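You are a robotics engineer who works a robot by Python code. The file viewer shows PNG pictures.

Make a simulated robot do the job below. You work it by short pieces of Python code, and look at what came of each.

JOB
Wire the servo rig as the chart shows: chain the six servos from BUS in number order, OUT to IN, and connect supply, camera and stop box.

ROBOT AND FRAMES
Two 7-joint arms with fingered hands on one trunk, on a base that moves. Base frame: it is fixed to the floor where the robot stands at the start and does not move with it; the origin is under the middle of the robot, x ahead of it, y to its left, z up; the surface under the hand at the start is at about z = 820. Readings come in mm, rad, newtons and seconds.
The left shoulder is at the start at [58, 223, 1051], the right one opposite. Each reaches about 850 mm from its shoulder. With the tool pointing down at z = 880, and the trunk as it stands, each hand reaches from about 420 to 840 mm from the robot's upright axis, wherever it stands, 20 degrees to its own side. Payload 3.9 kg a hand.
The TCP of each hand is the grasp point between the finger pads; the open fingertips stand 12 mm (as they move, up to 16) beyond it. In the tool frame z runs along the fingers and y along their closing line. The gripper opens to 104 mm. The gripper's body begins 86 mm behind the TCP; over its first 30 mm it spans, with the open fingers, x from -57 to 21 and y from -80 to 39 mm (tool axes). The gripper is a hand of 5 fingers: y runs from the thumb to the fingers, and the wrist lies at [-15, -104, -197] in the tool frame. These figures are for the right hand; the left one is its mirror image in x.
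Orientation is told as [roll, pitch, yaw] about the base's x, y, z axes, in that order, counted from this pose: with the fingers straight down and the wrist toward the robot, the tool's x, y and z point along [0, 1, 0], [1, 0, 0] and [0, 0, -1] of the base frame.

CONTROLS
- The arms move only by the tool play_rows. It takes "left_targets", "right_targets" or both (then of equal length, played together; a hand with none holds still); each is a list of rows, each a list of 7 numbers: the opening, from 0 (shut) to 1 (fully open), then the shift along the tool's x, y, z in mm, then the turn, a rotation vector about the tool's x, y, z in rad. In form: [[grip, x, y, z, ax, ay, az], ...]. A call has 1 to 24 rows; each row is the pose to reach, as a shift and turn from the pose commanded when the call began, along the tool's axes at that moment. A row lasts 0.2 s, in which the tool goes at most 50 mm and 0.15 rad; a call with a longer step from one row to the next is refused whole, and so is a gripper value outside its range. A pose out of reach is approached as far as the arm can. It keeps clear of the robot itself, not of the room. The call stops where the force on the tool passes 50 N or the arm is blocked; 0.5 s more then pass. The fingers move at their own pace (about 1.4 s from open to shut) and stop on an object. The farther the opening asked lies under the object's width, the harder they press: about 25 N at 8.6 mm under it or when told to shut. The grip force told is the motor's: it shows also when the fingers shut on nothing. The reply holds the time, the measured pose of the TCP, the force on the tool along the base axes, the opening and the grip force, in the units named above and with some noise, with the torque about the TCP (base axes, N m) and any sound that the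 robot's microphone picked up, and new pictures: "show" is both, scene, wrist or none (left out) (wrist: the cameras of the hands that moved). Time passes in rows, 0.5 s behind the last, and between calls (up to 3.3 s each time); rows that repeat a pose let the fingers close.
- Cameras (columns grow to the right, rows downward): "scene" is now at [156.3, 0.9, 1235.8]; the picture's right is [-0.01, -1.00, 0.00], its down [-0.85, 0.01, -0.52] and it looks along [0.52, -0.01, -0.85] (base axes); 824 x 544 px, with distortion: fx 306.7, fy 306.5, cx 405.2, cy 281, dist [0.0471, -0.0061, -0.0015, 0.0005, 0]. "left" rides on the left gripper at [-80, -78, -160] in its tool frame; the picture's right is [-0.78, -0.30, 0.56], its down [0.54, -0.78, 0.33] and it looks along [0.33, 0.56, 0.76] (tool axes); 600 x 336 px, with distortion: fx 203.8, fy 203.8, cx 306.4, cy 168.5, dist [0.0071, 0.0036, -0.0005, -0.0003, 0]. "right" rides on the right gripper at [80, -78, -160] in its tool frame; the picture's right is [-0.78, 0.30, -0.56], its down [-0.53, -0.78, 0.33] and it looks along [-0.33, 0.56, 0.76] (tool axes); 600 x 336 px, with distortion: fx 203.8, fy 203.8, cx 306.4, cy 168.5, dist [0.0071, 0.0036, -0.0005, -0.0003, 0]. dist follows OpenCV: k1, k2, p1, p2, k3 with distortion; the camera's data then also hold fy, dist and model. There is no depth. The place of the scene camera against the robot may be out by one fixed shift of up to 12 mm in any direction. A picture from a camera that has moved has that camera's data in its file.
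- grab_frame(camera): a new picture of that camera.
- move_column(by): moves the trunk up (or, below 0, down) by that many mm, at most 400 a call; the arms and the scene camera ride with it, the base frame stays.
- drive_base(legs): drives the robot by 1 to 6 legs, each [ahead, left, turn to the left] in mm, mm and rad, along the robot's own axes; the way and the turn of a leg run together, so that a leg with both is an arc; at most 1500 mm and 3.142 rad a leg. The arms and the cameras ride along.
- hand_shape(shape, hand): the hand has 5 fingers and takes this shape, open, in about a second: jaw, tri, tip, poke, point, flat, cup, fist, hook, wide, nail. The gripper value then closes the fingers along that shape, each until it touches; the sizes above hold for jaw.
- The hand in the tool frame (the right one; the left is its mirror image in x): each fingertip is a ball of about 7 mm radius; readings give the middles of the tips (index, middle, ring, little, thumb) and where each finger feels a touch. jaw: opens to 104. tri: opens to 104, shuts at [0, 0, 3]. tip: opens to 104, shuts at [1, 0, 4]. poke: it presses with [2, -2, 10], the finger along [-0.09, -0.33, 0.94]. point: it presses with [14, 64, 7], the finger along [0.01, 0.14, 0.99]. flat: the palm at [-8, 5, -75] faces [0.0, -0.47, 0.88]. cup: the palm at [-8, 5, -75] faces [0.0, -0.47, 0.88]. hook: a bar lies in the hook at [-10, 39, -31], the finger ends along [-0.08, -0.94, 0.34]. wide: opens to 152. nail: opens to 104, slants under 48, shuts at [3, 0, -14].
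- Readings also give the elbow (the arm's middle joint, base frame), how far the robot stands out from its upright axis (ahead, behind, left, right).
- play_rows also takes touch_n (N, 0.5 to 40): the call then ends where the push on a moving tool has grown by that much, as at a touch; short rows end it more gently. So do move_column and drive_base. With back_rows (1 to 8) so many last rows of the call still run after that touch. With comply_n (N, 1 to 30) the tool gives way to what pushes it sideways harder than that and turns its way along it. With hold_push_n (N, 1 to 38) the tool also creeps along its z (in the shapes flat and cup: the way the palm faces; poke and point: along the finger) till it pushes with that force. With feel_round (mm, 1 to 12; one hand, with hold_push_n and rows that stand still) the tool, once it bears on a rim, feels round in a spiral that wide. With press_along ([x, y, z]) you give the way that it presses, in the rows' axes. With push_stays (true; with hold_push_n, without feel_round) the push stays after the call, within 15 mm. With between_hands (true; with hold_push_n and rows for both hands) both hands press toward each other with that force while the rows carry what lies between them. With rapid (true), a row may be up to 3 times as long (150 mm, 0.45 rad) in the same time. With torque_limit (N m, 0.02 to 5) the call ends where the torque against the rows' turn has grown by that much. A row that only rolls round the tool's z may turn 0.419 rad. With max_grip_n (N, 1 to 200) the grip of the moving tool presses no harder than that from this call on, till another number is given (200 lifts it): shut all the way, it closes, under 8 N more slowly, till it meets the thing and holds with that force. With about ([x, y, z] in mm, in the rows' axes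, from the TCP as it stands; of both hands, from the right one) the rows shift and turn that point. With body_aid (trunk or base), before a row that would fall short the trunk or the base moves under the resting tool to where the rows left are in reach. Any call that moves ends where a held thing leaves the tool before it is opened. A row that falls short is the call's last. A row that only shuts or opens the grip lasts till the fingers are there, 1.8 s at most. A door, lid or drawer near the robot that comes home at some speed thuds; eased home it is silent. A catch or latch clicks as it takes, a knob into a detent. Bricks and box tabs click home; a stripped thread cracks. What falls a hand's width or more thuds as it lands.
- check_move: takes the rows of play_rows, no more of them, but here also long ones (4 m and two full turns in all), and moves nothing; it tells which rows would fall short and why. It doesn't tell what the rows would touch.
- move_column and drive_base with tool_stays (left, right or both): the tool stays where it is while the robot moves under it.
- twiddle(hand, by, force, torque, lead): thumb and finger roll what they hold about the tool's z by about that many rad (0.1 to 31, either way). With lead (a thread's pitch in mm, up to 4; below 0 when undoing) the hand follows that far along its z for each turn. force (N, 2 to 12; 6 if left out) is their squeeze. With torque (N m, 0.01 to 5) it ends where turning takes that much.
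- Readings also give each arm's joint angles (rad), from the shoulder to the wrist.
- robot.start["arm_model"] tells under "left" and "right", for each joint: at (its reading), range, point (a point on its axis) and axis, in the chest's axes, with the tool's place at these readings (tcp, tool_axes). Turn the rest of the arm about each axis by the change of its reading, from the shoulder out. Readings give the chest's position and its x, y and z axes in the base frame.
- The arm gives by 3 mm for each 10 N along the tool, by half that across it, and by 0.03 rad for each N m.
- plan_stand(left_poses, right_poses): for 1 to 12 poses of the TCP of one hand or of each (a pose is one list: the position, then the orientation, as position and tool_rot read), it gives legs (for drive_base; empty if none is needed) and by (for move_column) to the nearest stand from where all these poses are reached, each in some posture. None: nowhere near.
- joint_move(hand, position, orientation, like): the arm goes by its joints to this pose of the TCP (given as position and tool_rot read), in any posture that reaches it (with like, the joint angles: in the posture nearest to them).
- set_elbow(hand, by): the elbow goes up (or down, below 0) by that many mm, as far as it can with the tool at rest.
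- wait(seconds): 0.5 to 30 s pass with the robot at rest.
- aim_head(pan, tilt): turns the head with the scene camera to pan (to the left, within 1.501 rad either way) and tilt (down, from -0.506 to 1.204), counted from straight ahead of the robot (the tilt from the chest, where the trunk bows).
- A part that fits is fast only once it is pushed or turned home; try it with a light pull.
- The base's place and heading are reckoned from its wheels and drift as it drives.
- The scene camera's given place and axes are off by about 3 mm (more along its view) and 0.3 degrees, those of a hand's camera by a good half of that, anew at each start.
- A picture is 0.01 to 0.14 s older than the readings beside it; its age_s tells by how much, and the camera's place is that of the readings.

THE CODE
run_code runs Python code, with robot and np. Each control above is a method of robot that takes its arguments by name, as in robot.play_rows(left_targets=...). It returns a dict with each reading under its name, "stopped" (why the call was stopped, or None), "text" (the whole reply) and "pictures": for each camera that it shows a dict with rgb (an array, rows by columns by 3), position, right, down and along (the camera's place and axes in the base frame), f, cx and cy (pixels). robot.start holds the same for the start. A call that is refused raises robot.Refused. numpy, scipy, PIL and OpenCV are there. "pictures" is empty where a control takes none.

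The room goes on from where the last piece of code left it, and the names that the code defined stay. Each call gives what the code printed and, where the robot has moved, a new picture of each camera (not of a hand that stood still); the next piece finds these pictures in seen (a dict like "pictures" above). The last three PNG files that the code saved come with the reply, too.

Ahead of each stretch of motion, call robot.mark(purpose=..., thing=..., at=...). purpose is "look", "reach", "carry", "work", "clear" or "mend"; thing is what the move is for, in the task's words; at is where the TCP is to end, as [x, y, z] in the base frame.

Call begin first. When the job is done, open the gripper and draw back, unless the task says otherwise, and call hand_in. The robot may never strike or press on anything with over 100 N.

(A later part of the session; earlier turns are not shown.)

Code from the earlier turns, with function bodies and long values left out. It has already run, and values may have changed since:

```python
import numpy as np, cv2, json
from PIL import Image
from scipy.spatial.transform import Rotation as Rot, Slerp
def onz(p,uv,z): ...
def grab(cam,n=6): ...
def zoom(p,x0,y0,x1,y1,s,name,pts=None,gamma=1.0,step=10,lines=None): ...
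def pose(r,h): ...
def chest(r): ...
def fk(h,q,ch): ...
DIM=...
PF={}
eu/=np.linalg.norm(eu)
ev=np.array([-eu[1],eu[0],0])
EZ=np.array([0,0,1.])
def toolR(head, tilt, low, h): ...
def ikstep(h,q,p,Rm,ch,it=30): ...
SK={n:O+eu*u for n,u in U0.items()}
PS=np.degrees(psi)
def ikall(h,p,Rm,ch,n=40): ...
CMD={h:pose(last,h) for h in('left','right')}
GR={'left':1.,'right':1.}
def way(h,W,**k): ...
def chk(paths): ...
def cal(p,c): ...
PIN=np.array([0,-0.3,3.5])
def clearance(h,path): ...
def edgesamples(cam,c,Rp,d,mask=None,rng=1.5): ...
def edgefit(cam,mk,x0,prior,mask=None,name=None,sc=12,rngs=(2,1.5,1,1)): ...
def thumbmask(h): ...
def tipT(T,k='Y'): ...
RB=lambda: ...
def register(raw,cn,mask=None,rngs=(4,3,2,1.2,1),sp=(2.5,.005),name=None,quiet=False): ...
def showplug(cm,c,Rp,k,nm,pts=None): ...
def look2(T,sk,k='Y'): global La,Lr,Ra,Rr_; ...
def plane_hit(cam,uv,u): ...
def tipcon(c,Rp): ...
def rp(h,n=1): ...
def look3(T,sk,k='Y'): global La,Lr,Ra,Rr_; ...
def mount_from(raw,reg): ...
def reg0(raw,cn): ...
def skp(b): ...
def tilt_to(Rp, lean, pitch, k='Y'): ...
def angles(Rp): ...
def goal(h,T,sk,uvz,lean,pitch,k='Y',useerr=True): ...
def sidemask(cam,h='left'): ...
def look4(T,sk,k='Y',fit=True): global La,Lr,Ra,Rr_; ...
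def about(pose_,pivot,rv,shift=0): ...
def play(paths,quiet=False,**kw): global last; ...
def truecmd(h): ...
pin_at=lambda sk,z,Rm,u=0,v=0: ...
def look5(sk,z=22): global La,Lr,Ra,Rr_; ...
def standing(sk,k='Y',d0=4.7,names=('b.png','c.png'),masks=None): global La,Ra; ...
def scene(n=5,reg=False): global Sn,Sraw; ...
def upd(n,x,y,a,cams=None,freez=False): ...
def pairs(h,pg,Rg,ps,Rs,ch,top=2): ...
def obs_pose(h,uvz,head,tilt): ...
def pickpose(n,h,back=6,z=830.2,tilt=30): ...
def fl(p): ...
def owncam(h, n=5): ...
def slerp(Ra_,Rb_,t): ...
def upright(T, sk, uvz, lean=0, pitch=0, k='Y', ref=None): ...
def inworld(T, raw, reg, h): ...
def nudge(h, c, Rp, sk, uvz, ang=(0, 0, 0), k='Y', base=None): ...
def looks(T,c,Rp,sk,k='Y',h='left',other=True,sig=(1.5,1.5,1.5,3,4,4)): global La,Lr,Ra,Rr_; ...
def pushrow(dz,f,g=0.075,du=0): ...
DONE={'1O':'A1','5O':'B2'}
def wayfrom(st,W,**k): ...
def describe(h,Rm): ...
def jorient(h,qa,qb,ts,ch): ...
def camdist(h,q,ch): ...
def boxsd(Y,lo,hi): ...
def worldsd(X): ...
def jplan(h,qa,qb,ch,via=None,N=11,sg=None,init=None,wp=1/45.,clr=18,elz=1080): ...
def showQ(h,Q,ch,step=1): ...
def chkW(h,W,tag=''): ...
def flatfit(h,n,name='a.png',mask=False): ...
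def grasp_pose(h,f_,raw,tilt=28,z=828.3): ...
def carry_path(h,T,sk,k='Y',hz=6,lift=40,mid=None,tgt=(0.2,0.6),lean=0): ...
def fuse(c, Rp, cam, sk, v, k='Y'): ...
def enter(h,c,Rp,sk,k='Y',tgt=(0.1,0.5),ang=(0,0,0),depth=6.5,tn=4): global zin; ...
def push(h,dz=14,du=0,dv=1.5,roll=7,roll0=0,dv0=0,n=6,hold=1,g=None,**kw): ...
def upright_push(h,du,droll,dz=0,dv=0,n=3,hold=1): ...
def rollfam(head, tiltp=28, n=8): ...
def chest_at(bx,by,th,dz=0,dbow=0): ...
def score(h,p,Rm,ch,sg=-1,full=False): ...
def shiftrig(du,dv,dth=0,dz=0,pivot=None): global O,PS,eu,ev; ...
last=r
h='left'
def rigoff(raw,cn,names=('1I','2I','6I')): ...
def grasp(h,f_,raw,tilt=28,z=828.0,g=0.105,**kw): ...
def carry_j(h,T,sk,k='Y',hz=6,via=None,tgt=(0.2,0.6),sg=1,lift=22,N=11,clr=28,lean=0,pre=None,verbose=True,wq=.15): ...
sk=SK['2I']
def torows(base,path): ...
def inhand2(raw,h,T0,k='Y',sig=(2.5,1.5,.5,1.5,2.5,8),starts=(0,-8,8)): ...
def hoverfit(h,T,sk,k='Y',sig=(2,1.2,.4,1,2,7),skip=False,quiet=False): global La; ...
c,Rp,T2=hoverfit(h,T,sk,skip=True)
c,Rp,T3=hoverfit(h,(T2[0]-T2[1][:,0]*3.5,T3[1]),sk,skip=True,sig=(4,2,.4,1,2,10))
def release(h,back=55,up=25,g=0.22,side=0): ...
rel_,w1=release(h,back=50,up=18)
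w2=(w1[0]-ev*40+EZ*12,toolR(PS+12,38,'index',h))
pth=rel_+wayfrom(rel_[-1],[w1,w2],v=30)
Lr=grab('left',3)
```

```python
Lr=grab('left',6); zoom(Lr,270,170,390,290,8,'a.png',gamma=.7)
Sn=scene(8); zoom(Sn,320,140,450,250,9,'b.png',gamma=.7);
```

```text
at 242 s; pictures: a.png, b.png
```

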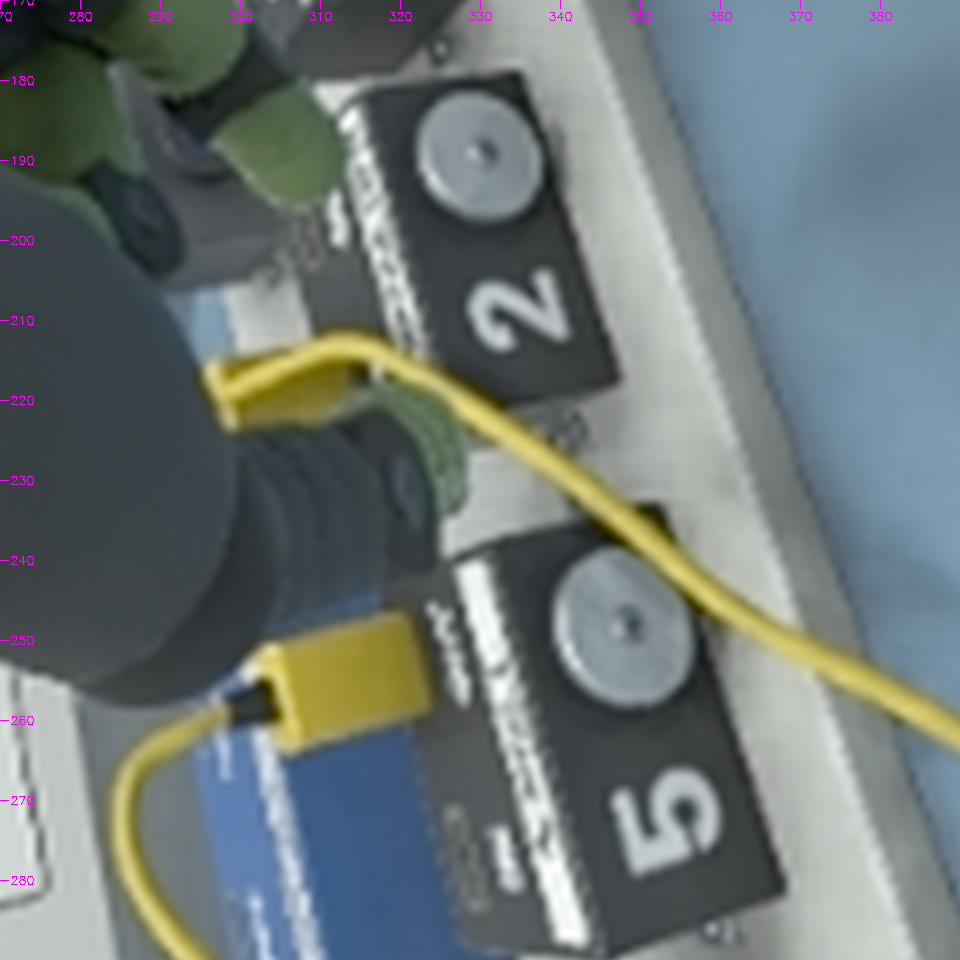

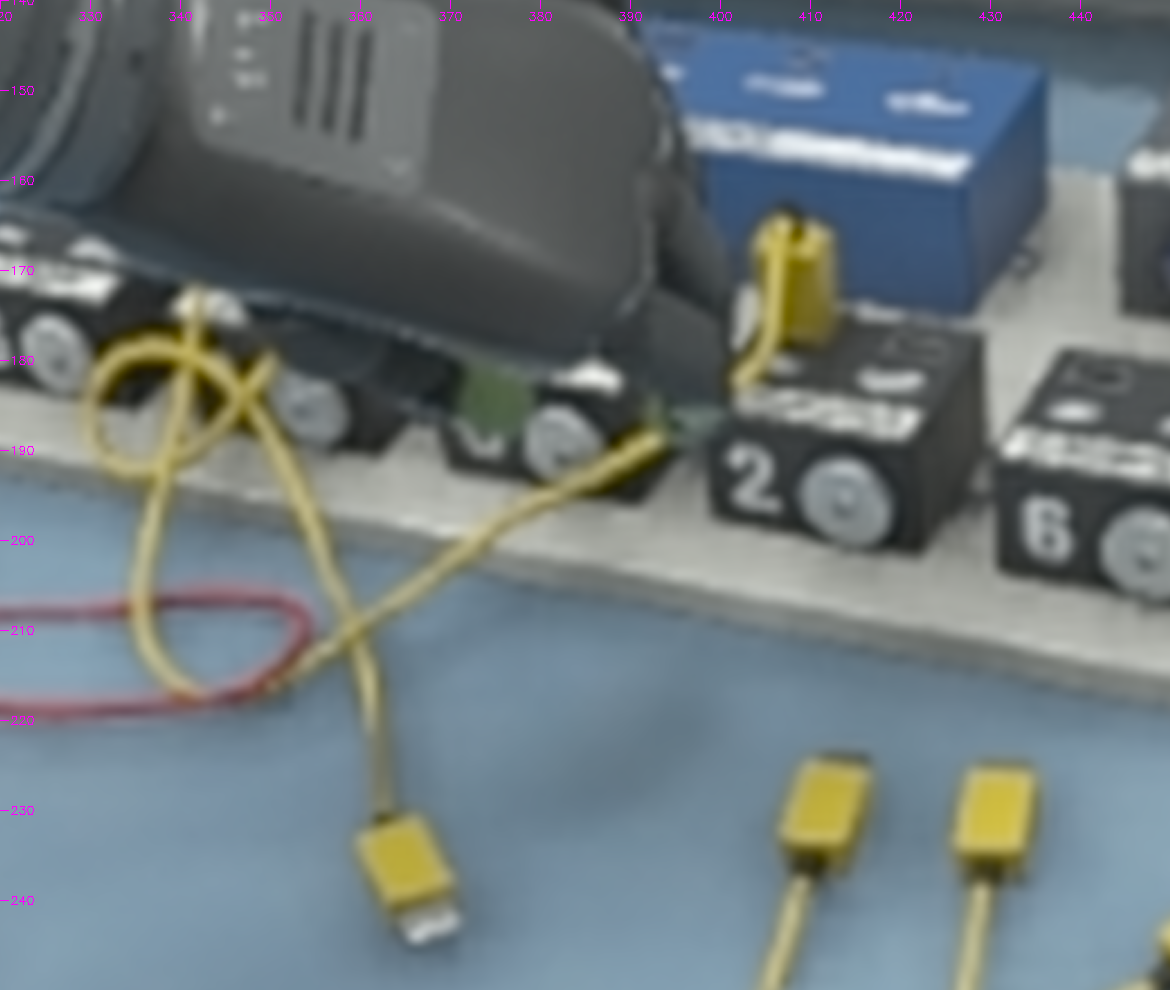

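```python
La=cal(Lr,'left'); print(onz(La,[448,193],826))
x_,y_,_=onz(La,[448,193],826)[0]; upd('B1',x_,y_,-115,cams=[La])
pg,Rg=pickpose('B1',h,tilt=28,z=828,back=5)
CMD[h]=(truecmd(h),CMD[h][1])
pth=way(h,[(pg+EZ*55+np.array([15,0,0]),slerp(CMD[h][1],Rg,.75),.24),(pg+EZ*16,Rg)],v=35,w=.14); clearance(h,pth); r_=chk({h:pth+[(pg,Rg,.2)]})
if 'every row' in r_['text']:
    robot.mark(purpose="reach",thing="yellow lead's plug (for servo 6 IN)",at=fl(pg))
    play({h:pth}); f_,T,raw=flatfit(h,'B1')
```

```text
[[478.21  95.26 826.  ]]
B1 [ 478.28   94.37  826.   -120.61] 7.4
min clearance [143. 138.  99.  25.  23.  31.  60.  63.  96.  59.  90. 169.]
12 rows: every row is in reach
left fingertips at the last pose, as now bent (base frame): [[498.0, 88.0, 828.0], [493.0, 128.0, 868.0], [500.0, 145.0, 868.0], [506.0, 157.0, 869.0], [464.0, 109.0, 829.0]]
t 245.5 stopped None
  left [480.3  99.5 847. ] dcmd [-1.62 -0.44 -0.09] drot [-0.16  0.1   0.01] F [0.4, -0.1, 0.3] T [-0.02, 0.01, 0.05] w 24.4 gf 0.0 q [ 0.76  1.42 -0.53  1.38 -0.96  1.34  2.58] 
    tips [0.0, 19.6, 3.5] [-0.4, -19.7, 3.1]
   left joints allow a turn about the tool's z of [0.873, -0.349]
B1 hand cam [ 476.32   95.33  826.   -121.73] 13.3 was [ 478.28   94.37  826.   -120.61] tag-reading [ 0.25 -0.37  0.82]
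T [ 5.47 -1.65 21.81] yaw -1.1
at 246 s; pictures: scene, left, a.png
```

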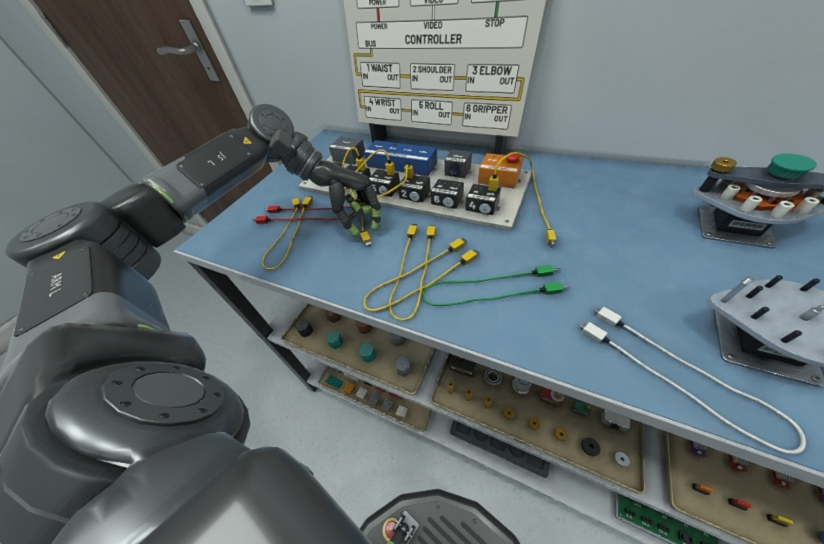

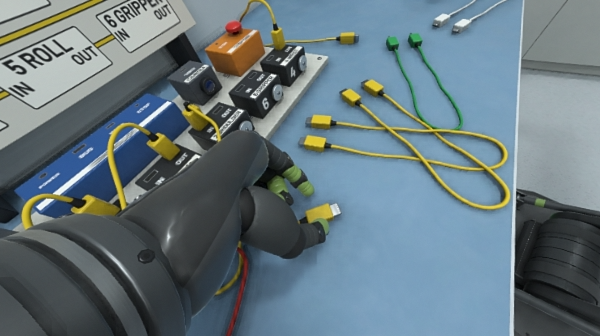

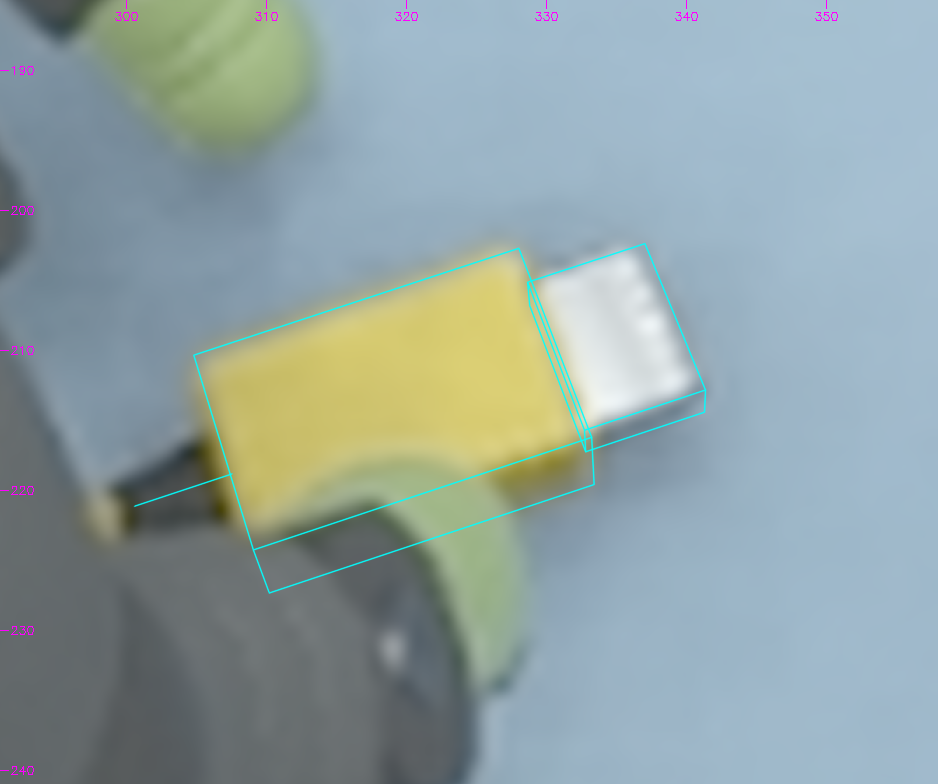

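```python
PF['B1']=f_
grasp(h,f_,raw,tilt=28,g=0.092,max_grip_n=14)
f_,T,raw=flatfit(h,'B1',mask=True); A_=rigoff(raw,'left')
sk=SK['6I']
pth=carry_path(h,T,sk,tgt=(-1.2,-0.3)); chk({h:pth});
```

```text
t 247.8 stopped None
  left [479.7 101.  831.6] dcmd [-0.05 -0.93  0.45] drot [0.08 0.32 0.33] F [0.6, -0.2, 2.2] T [0.0, 0.04, -0.01] w 19.5 gf 6.8 q [ 0.73  1.41 -0.54  1.36 -0.95  1.33  2.54] 
    tips [-0.7, 12.8, 3.3] [-1.3, -15.0, 1.9]
   left_mean force [0.0, 0.05, 1.93]
   left_touch [[-1.1, 6.6, 2.7], None, None, None, [0.9, -11.6, 5.3]]
   right_mean force [0.14, -0.07, 0.13]
   left joints allow a turn about the tool's z of [0.873, -0.349]
B1 hand cam [ 476.52   94.96  826.   -121.33] 7.1 was [ 476.32   95.33  826.   -121.73] tag-reading [-0.29 -0.19 -0.35]
T [-3.27  0.59  7.68] yaw 0.0
register left N 375 med 0.11199999999999999 shift(u,v,z) [-0.03 -0.94  0.65] turn mrad [0.9  0.85 0.04]
left rig seen displaced by [[0.2, 0.8, -0.9], [0.2, 0.8, -0.8], [0.2, 0.8, -0.7]] tag-reading (rig axes) [ 0.11 -0.33 -0.35]
min clearance [ 58. 131.  99.  27.  24.  31.  62.  62.  96.  58.  92. 107.]
tip [[-88.0, -181.0, -28.0], [-76.0, -167.0, -1.0], [-56.0, -148.0, 5.0], [-37.0, -129.0, 13.0], [-18.0, -108.0, 21.0], [1.0, -86.0, 30.0], [3.0, -54.0, 27.0], [1.0, -20.0, 23.0], [0.0, -0.0, 6.0]]
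17 rows: every row is in reach
left fingertips at the last pose, as now bent (base frame): [[664.0, 24.0, 899.0], [613.0, 27.0, 935.0], [614.0, 29.0, 953.0], [615.0, 29.0, 967.0], [657.0, 49.0, 899.0]]
at 248 s; pictures: scene, left, a.png
```

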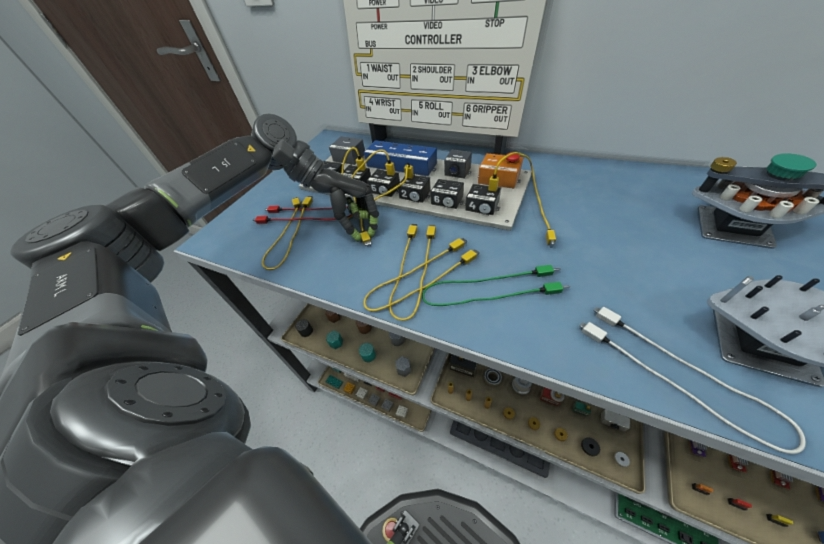

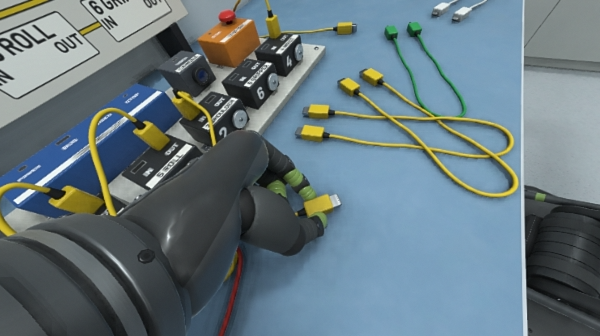

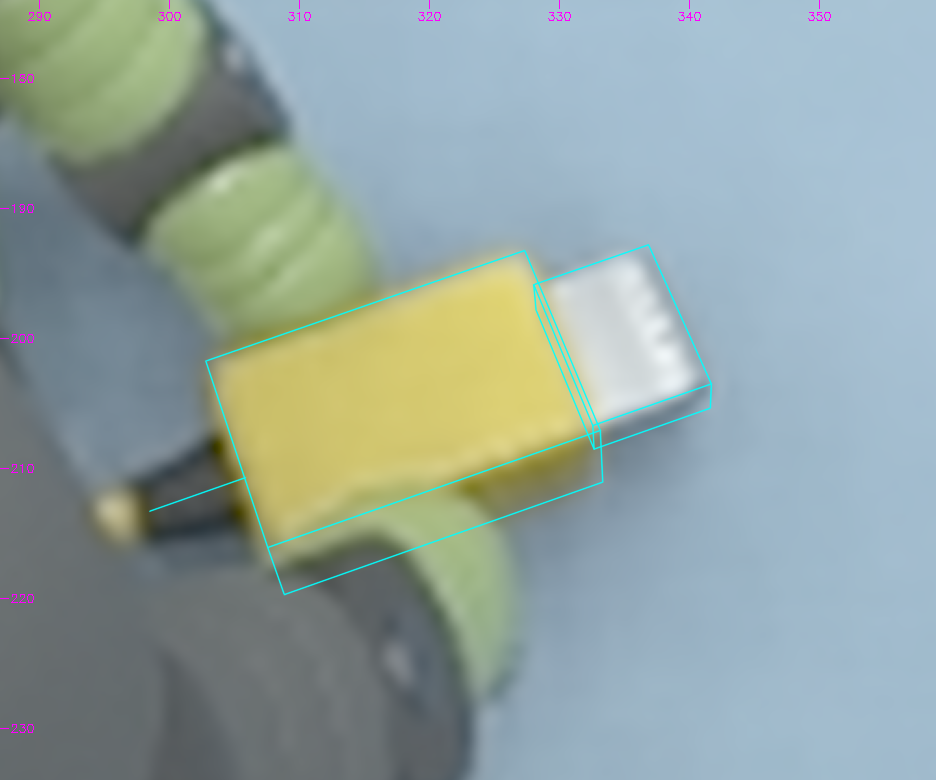

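```python
robot.mark(purpose="carry",thing="yellow lead's plug to servo 6 IN",at=fl(pth[-1][0]-EZ*15))
play({h:pth})
c,Rp,T1=hoverfit(h,T,sk)
```

```text
t 251.9 stopped None
  left [659.9  34.2 900.7] dcmd [ 1.06  0.41 -0.67] drot [0.04 0.39 0.23] F [-0.6, -0.4, 0.0] T [-0.03, -0.04, 0.0] w 14.7 gf 6.4 q [ 0.83  1.25 -0.56  1.75 -1.59  0.56  1.66] 
    tips [-0.7, 12.8, 3.3] [-2.5, -14.8, 3.9]
   left_touch [[-1.3, 7.3, 3.7], None, None, None, [-1.1, -9.4, 3.9]]
   left joints allow a turn about the tool's z of [3.665, -1.745]
dead reckoning tip [-1.43  0.64  5.3 ]
prior: tip [0.99 1.92 5.55] [ 0.15 -0.13 -0.15]
in hand: shift [ 0.29 -0.22 -0.15] turn(roll,pitch,yaw) [-2.72 -4.61  2.  ] score 40.0 54
refit: tip [ 1.74 -0.06  5.37] lean,pitch,roll [-1.95 -4.7   2.65]
at 252 s; pictures: scene, left, a.png
```

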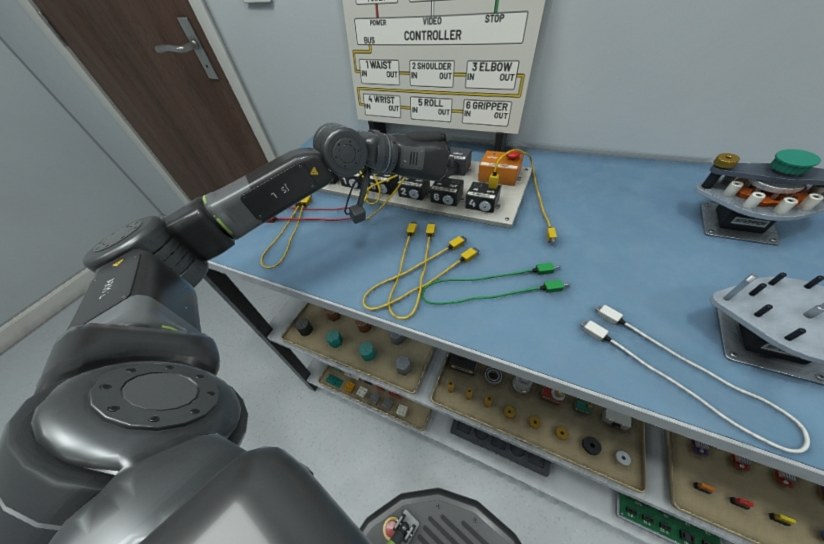

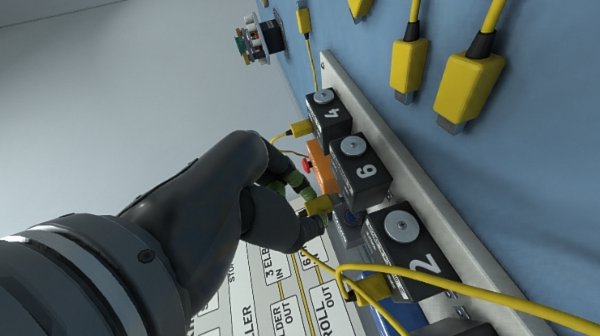

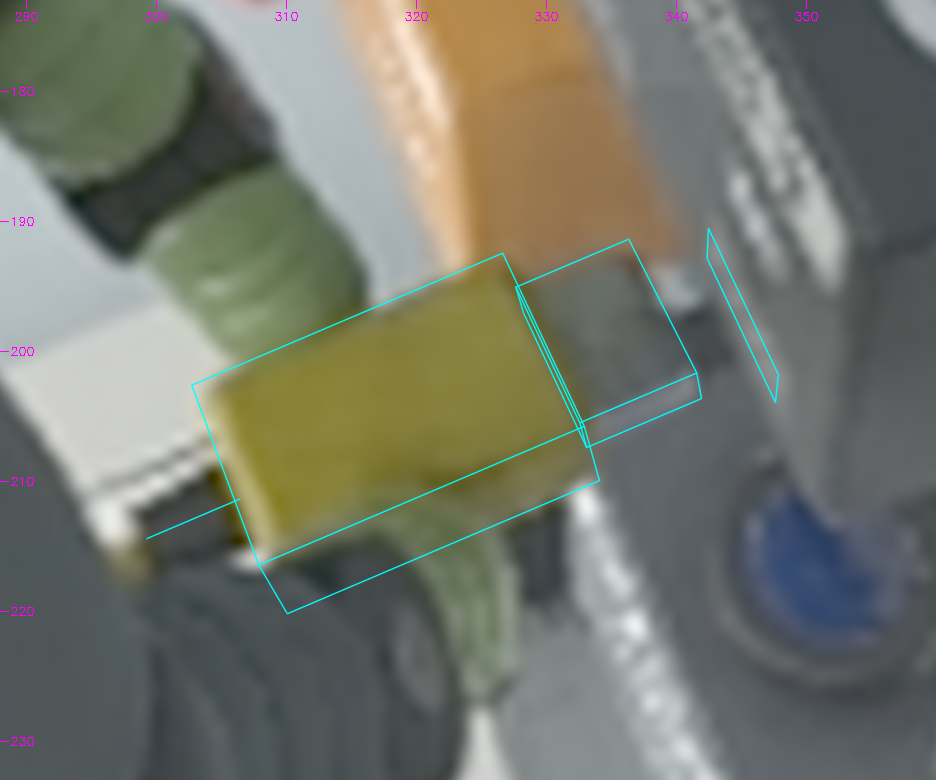

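```python
TIGHT=(2,1.5,.1,.3,.4,8)
CAMT={'left':(0.5,1.9),'right':(-1.7,3.5)}; DEADV={'left':0.5,'right':0.6}
def aim(h,T,sk,k='Y',wd=0.5,dv=0,du=0):
    c,Rp,T1=hoverfit(h,T,sk,k=k,sig=TIGHT); pm,Rm=pose(last,h)
    dead=(pm+Rm@tipT(T,k)-sk)@ev; tip=RB()@(c+Rp[:,0]*(DIM[k]['L']/2+DIM[k]['nl'])-sk)
    ev_=(1-wd)*(tip[1]-CAMT[h][1])+wd*(dead-DEADV[h])-dv
    cf=fuse(c,Rp,La,sk,CAMT[h][1]+ev_,k); a=angles(Rp); print('error u,v',round(float((cf+Rp[:,0]*(DIM[k]['L']/2+DIM[k]['nl'])-sk)@eu-CAMT[h][0]),1),round(ev_,1))
    return cf,Rp,T1,a
cf,Rp,T1,a=aim(h,T,sk)
robot.mark(purpose="work",thing="yellow lead's plug into servo 6 IN",at=fl(pose(last,h)[0]-EZ*15))
enter(h,cf,Rp,sk,tgt=CAMT[h],ang=(-a[0]*.8,0,0),depth=7)
c,Rp,T2=hoverfit(h,T1,sk,skip=True,sig=(3,2,.1,.3,.4,10))
```

```text
dead reckoning tip [-1.43  0.64  5.3 ]
prior: tip [0.98 1.93 5.55] [ 0.16 -0.13 -0.14]
in hand: shift [ 0.08 -0.44 -0.  ] turn(roll,pitch,yaw) [-0.05 -0.34  4.34] score 44.1 62
refit: tip [2.56 1.77 5.55] lean,pitch,roll [-4.18 -0.48 -0.07]
tip rel socket (u,v,z) [2.63 1.91 5.52] axis [ 0.07 -0.01 -1.  ] width dir [ 1.   -0.    0.07]
error u,v 2.1 0.0
t 254.0 stopped stopped in row 7 (left hand): the force on the tool changed by as much as was asked; the commanded pose now lies on the row's line, as far along as the tool got
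  left [659.1  33.8 892.7] dcmd [0. 0. 0.] drot [0. 0. 0.] F [0.0, -0.1, 1.5] T [-0.04, -0.01, -0.01] w 14.4 gf 11.4 q [ 0.84  1.25 -0.58  1.76 -1.66  0.58  1.68] 
    tips [-0.7, 12.8, 3.3] [-1.0, -14.6, 1.7]
   left_touch [[-1.3, 8.0, 3.2], None, None, None, [-2.5, -8.1, 2.3]]
   left joints allow a turn about the tool's z of [3.665, -1.745]
   stopped in row 7 (left hand) the force on the tool changed by as much as was asked; the commanded pose now lies on the row's line, as far along as the tool got
moved [ 0.2  -0.87 -8.  ] -> tip z about -2.5
dead reckoning tip [-1.2  -0.39 -2.69]
prior: tip [ 1.4   0.92 -3.29] [-1.2  -0.48 -0.13]
in hand: shift [-1.2  -0.14 -0.  ] turn(roll,pitch,yaw) [ 0.04  0.02 -1.81] score 41.1 39
refit: tip [ 0.8   0.94 -2.09] lean,pitch,roll [ 0.61 -0.45 -0.18]
at 254 s; pictures: scene, left, a.png
```

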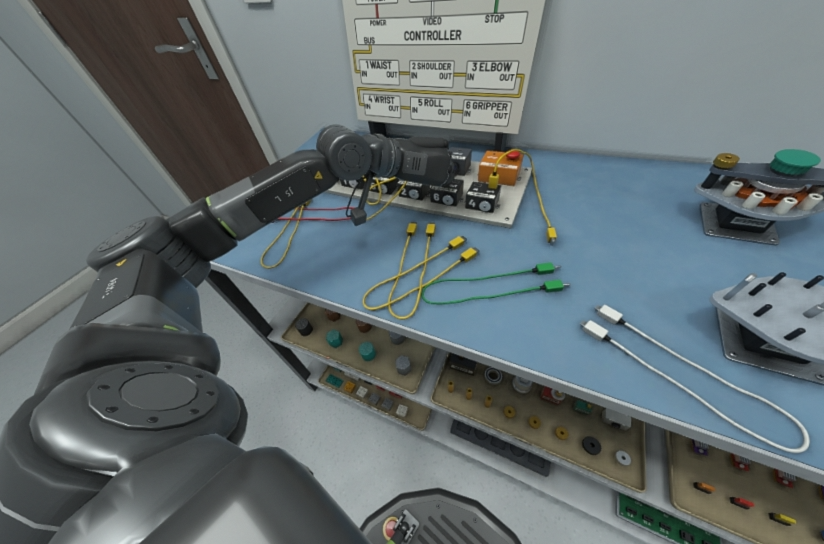

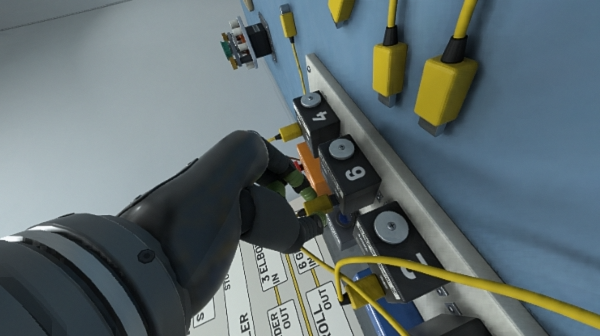

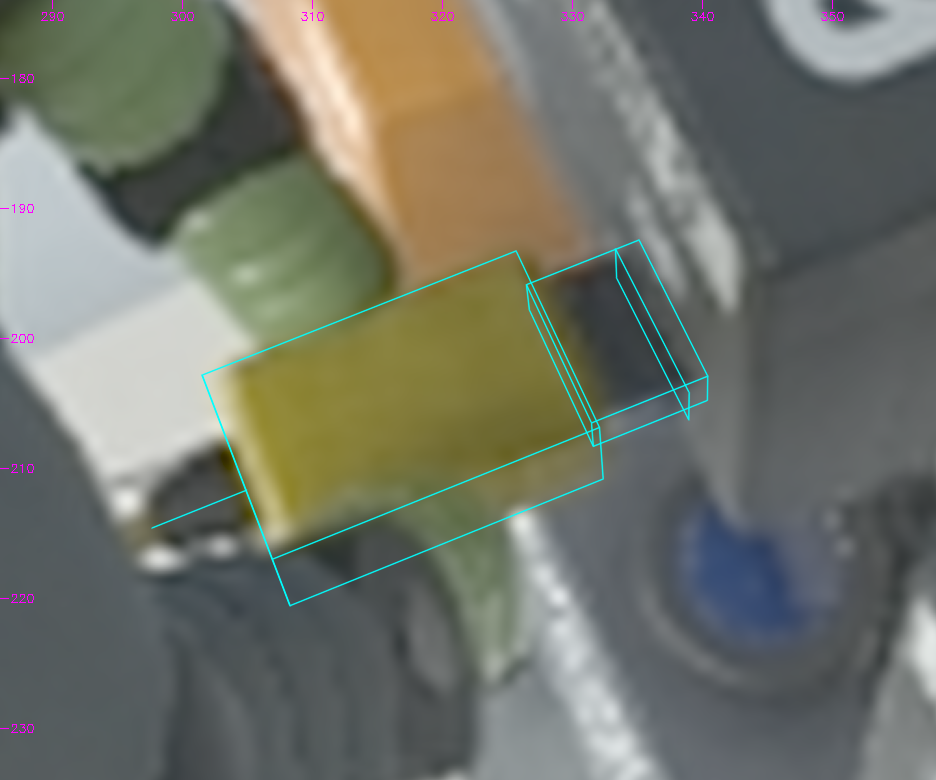

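```python
def push(h,dz=16,du0=0,du=0,dv=1.5,dv0=0,roll=7,roll0=0,n=7,hold=1,g=None,**kw):
    CMD[h]=(truecmd(h),CMD[h][1]); base=(CMD[h][0].copy(),CMD[h][1].copy()); pv=base[0]+base[1]@PIN; s_=1 if h=='right' else -1; rows=[]
    for t in np.linspace(0,1,n+1)[1:]:
        f=min(1,t*1.15); e=min(1,t*n/1.5)
        p,Rm=about(base,pv,ev*s_*np.radians(roll*t+roll0*e),-EZ*dz*t+ev*(dv*f+dv0*e)+eu*(du0*e+du*f)); rows.append((p,Rm,GR[h] if g is None else g))
    return play({h:rows+[rows[-1]]*hold},**kw)
push(h,dz=16,du=-2.8,dv=1.5,dv0=0.6,roll=7)
def seat(h,T,sk,k='Y'):
    # own camera, plug assumed in its socket
    global La
    grab(h,2); raw=grab(h,6); La=register(raw,h,sp=(1.5,.003),quiet=True); d=DIM[k]; best=None; d['skipnose']=True; mask=thumbmask(h)
    o=sk+eu*CAMT[h][0]+ev*CAMT[h][1]
    def mk_(x):
        Rp=Rot.from_rotvec(ev*x[1]).as_matrix()@np.array([-EZ,eu,np.cross(-EZ,eu)]).T
        return o+eu*x[2]-EZ*1.5-Rp[:,0]*(d['L']/2+d['nl']-x[0]+1.5),Rp,d
    for dep in(2,4.5,7,9.2):
        for a in(-8,0,8):
            try: x,_,e,N=edgefit(La,mk_,np.array([dep,np.radians(a),0]),lambda x:np.array([x[2]/.7,x[1]/.3]),mask=mask,rngs=(2,1.2,1))
            except Exception: continue
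            sc=sum(q[4] for q in edgesamples(La,*mk_(x),mask,.6))
            if best is None or sc>best[0]: best=(sc,x)
    d['skipnose']=False; sc,x=best; print('depth',round(x[0],1),'of',d['nl'],'lean',round(np.degrees(x[1]),1),'du',round(x[2],1),'score',round(sc)); showplug(La,*mk_(x)[:2],k,'a.png'); return x
seat(h,T2,sk);
```

```text
t 256.1 stopped None
  left [657.6  35.4 883.1] dcmd [-2.52 -3.21  8.21] drot [ 0.24 -0.69 -0.01] F [-2.1, -2.2, 10.8] T [0.02, -0.01, 0.0] w 13.6 gf 12.2 q [ 0.74  1.25 -0.53  1.72 -1.46  0.46  1.54] 
    tips [-1.5, 11.8, 3.8] [0.8, -12.5, 1.6]
   left_touch [[-0.9, 8.1, 4.1], None, None, None, [1.4, -7.9, 1.9]]
   left joints allow a turn about the tool's z of [3.665, -1.745]
   heard snap
depth 9.6 of 9.2 lean -3.0 du 0.0 score 28
at 256 s; pictures: scene, left, a.png
```

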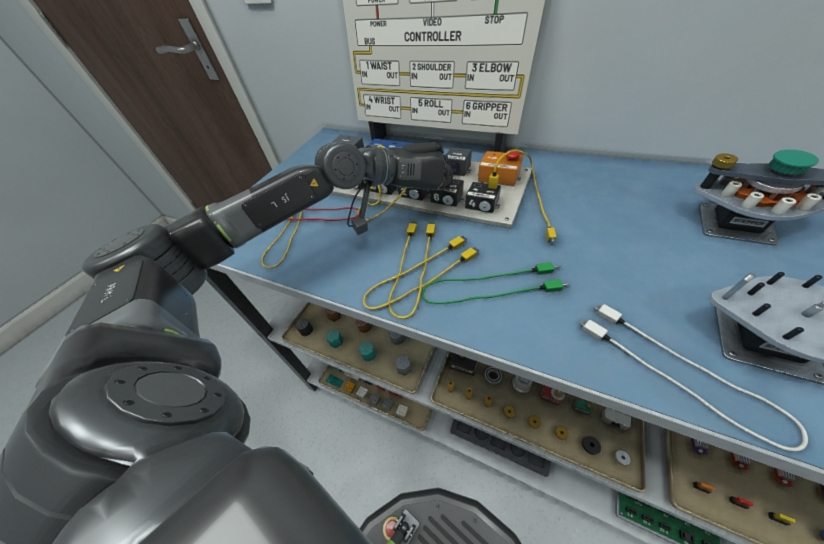

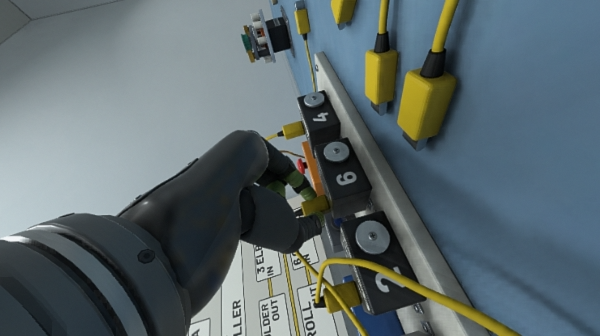

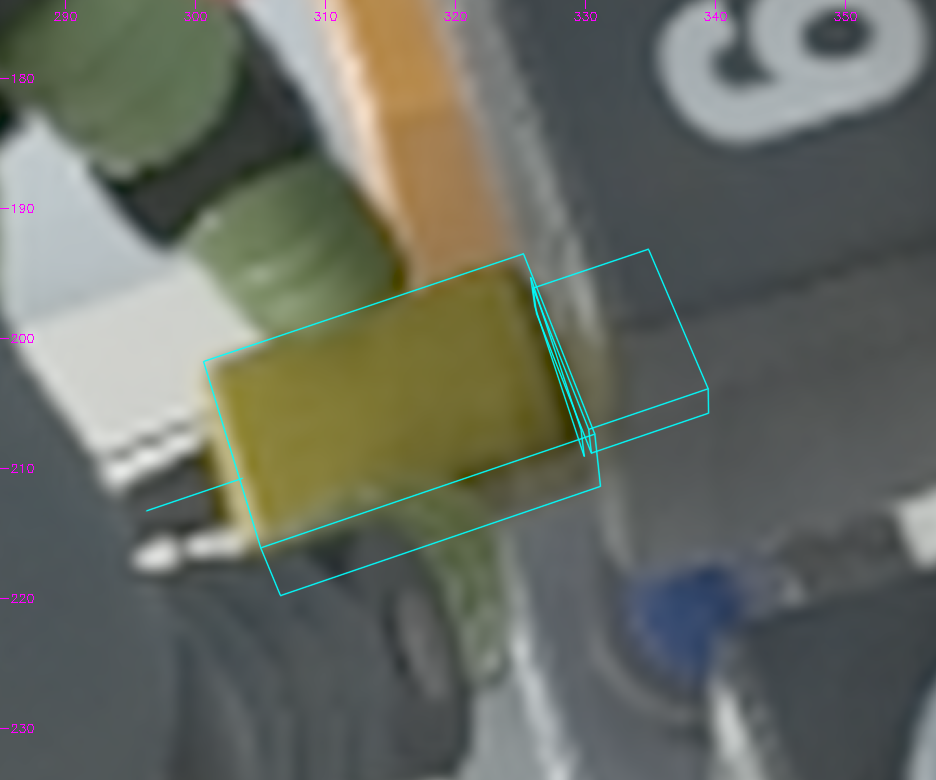

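```python
DONE['6I']='B1'
zoom(raw,295,60,535,215,6.5,'a.png',gamma=.8)
Sn=scene(10); Sg=register(Sraw,'scene',rngs=(4,3,2,1.2,1),sp=(6,.008)); zoom(Sn,350,215,490,330,9,'b.png',gamma=.8)
for n in('D1','D2','E1','E2','G1','G2'): upd(n,*PF[n][[0,1,3]],cams=[cal(raw,'left'),Sg])
```

```text
register scene N 141 med 0.126 shift(u,v,z) [-1.8   0.73  0.31] turn mrad [ 0.6  -0.32  1.29]
D1 [542.13  25.47 826.    24.51] 7.6
D2 [560.31  -8.46 826.    27.92] 8.1
E1 [556.02 -71.22 826.   -15.59] 7.9
E2 [ 540.95 -106.25  826.    -14.64] 8.1
G1 [ 580.07 -227.82  826.    -47.53] 5.5
G2 [ 551.95 -253.28  826.    -48.02] 5.9
at 256 s; pictures: a.png, b.png
```

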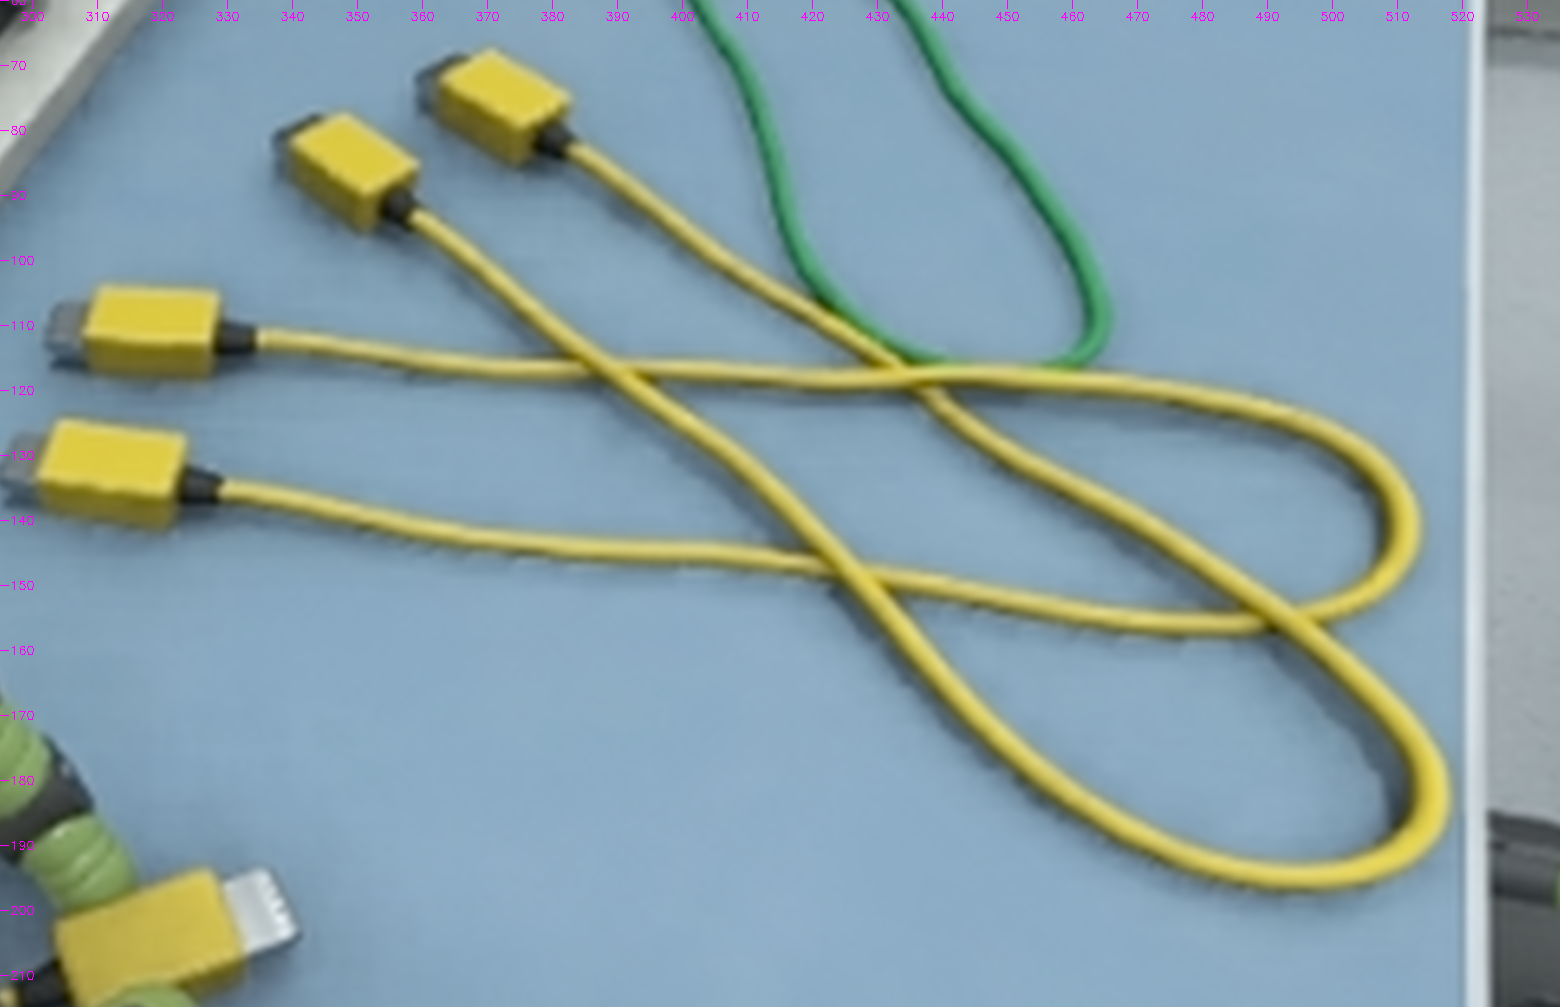

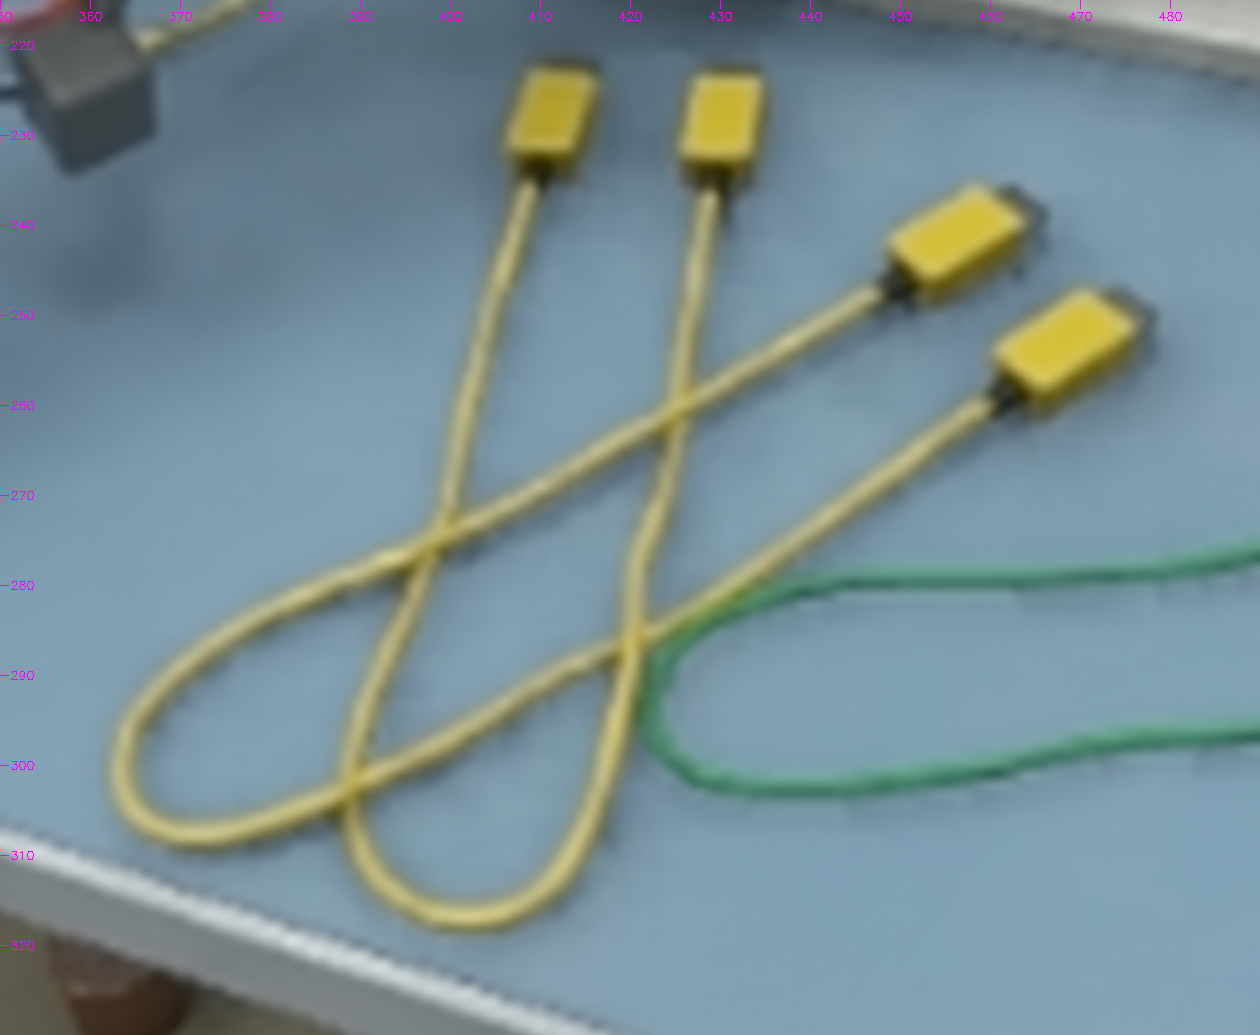

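```python
def reach_j(h,n,tilt=28,sg=1,back=55,up=22,via=None,N=11,clr=28,hover=16,side=0,verbose=True,wq=.12,rel=True,g=0.24):
    ch=chest(last); q0=np.array(last[h+'_joint angles']); CMD[h]=(truecmd(h),CMD[h][1])
    pg,Rg=pickpose(n,h,tilt=tilt,z=828,back=5)
    if rel:
        rel_,w1=release(h,back=back,up=up,side=side); qa,_=ikstep(h,q0,w1[0],w1[1],ch); W0=[w1]; st=rel_[-1]
    else: rel_=[]; qa=q0; W0=[]; st=(*CMD[h],GR[h]); w1=CMD[h]
    S_=[s for s in ikall(h,pg+EZ*(hover+12),Rg,ch,80) if s[0][5]*sg>0 and s[2][2]>960 and s[0][1]<2.1]
    qb=max(S_,key=lambda s:min(s[1],.4)-wq*np.linalg.norm((s[0]-qa)*[1,1,1,1,.5,.5,.5]))[0]
    via=via if via is not None else [w1[0]*.6+pg*.4+EZ*40-ev*25,pg*.85+w1[0]*.15+EZ*60]
    Q,cost=jplan(h,qa,qb,ch,via=via,N=N,clr=clr,sg=sg if min(abs(qb[5]),abs(qa[5]))>.45 else None,elz=1060)
    if verbose: print('cost',round(cost,1)); showQ(h,Q,ch,2)
    W=W0+[fk(h,q,ch)[:2]+(g,) for q in Q[1:-1]]+[(pg+EZ*(hover+12),Rg),(pg+EZ*hover,Rg)]
    pth=rel_+wayfrom(st,W,v=38,w=0.145,rnd=20); clearance(h,pth)
    r_=robot.check_move(**{h+'_targets':torows(CMD[h],[pth[i] for i in np.unique(np.linspace(0,len(pth)-1,23).round().astype(int))]+[(pg,Rg,.2)])}); print(len(pth),'rows:',r_['text'].split('\n')[0])
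    return pth,pg
_=reach_j(h,'D2',verbose=False); _=reach_j(h,'D1',verbose=False)
pth,pg=reach_j(h,'E1')
```

```text
min clearance [ 31. 102.  88.  25.  23.  31.  60.  16.  79.  51.  90.  80.]
28 rows: every row is in reach
min clearance [ 31. 102.  88.  25.  23.  31.  60.  16.  79.  51.  90.  80.]
28 rows: every row is in reach
cost 4.5
[ 0.61  1.49 -0.51  1.94 -1.44  0.32  1.7 ] [605.  23. 907.] 106 1019 nose head  -81 elev  -86 | z head   12 tilt   61 | y head  -75 elev   3
[ 0.89  1.49 -0.69  2.02 -1.54  0.62  1.35] [583.  -0. 911.] 105 1027 nose head   77 elev  -64 | z head    8 tilt   68 | y head  -92 elev -24
[ 1.15  1.46 -0.89  2.1  -1.66  0.89  0.99] [565. -19. 913.] 102 1028 nose head   65 elev  -37 | z head   -1 tilt   73 | y head -113 elev -52
[ 1.39  1.39 -1.1   2.15 -1.8   1.13  0.63] [559. -37. 910.] 103 1028 nose head   51 elev  -13 | z head  -13 tilt   72 | y head -171 elev -71
[ 1.61  1.29 -1.33  2.18 -1.97  1.35  0.26] [558. -54. 899.] 106 1035 nose head   32 elev    4 | z head  -23 tilt   63 | y head  115 elev -56
[ 1.78  1.16 -1.58  2.2  -2.14  1.54 -0.1 ] [556. -65. 878.] 106 1051 nose head    7 elev   10 | z head  -27 tilt   47 | y head   92 elev -28
[ 1.93  1.   -1.85  2.21 -2.3   1.71 -0.47] [550. -69. 859.] 106 1075 nose head  -15 elev    0 | z head  -15 tilt   27 | y head   74 elev   0
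min clearance [ 31. 102.  88.  25.  23.  31.  60.  16.  79.  51.  90.  80.]
31 rows: every row is in reach
at 256 s; pictures: scene
```

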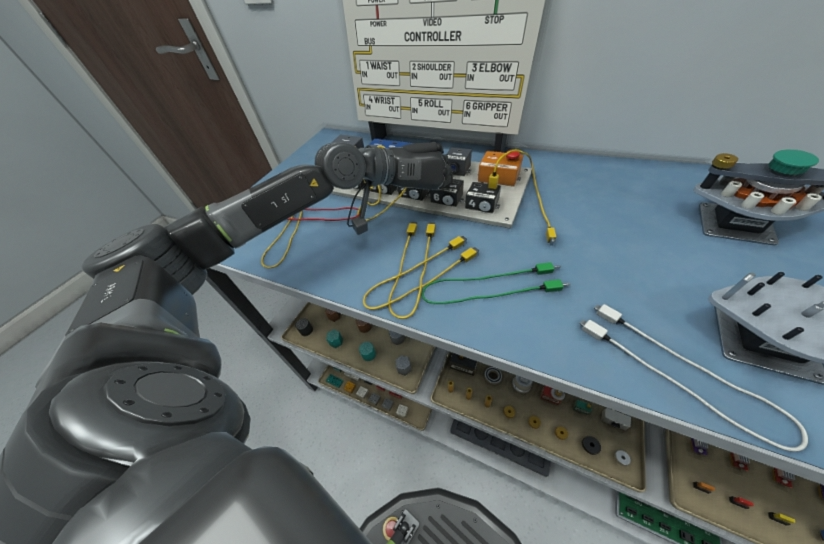

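```python
robot.mark(purpose="reach",thing="yellow lead's plug (for servo 2 OUT)",at=fl(pg))
play({h:pth}); f_,T,raw=flatfit(h,'E1'); A_=rigoff(raw,'left')
Image.fromarray(cv2.resize(raw['rgb'],None,fx=2.4,fy=2.4,interpolation=cv2.INTER_CUBIC)).save('b.png')
```

```text
t 264.1 stopped None
  left [550.4 -68.2 846.1] dcmd [ 0.7   0.95 -0.99] drot [ 0.07 -0.39 -0.05] F [0.1, 0.1, -0.4] T [-0.01, 0.02, 0.05] w 23.7 gf 0.0 q [ 1.49  1.01 -1.39  2.22 -2.47  1.86 -0.62] 
    tips [0.4, 19.7, 4.1] [-0.6, -19.9, 3.3]
   left joints allow a turn about the tool's z of [0.873, -4.014]
E1 hand cam [554.84 -71.02 826.   -16.94] 8.5 was [556.02 -71.22 826.   -15.59] tag-reading [-1.21 -2.81  0.49]
T [ 4.96  1.38 20.71] yaw -1.4
register left N 412 med 0.10149999999999999 shift(u,v,z) [-0.14  0.58 -0.03] turn mrad [ 1.02 -1.38 -0.53]
left rig seen displaced by [[-0.2, -0.9, 0.4], [-0.2, -0.9, 0.1], [-0.2, -0.8, 0.0]] tag-reading (rig axes) [ 2.43 -1.85  0.49]
at 264 s; pictures: scene, left, a.png, b.png
```

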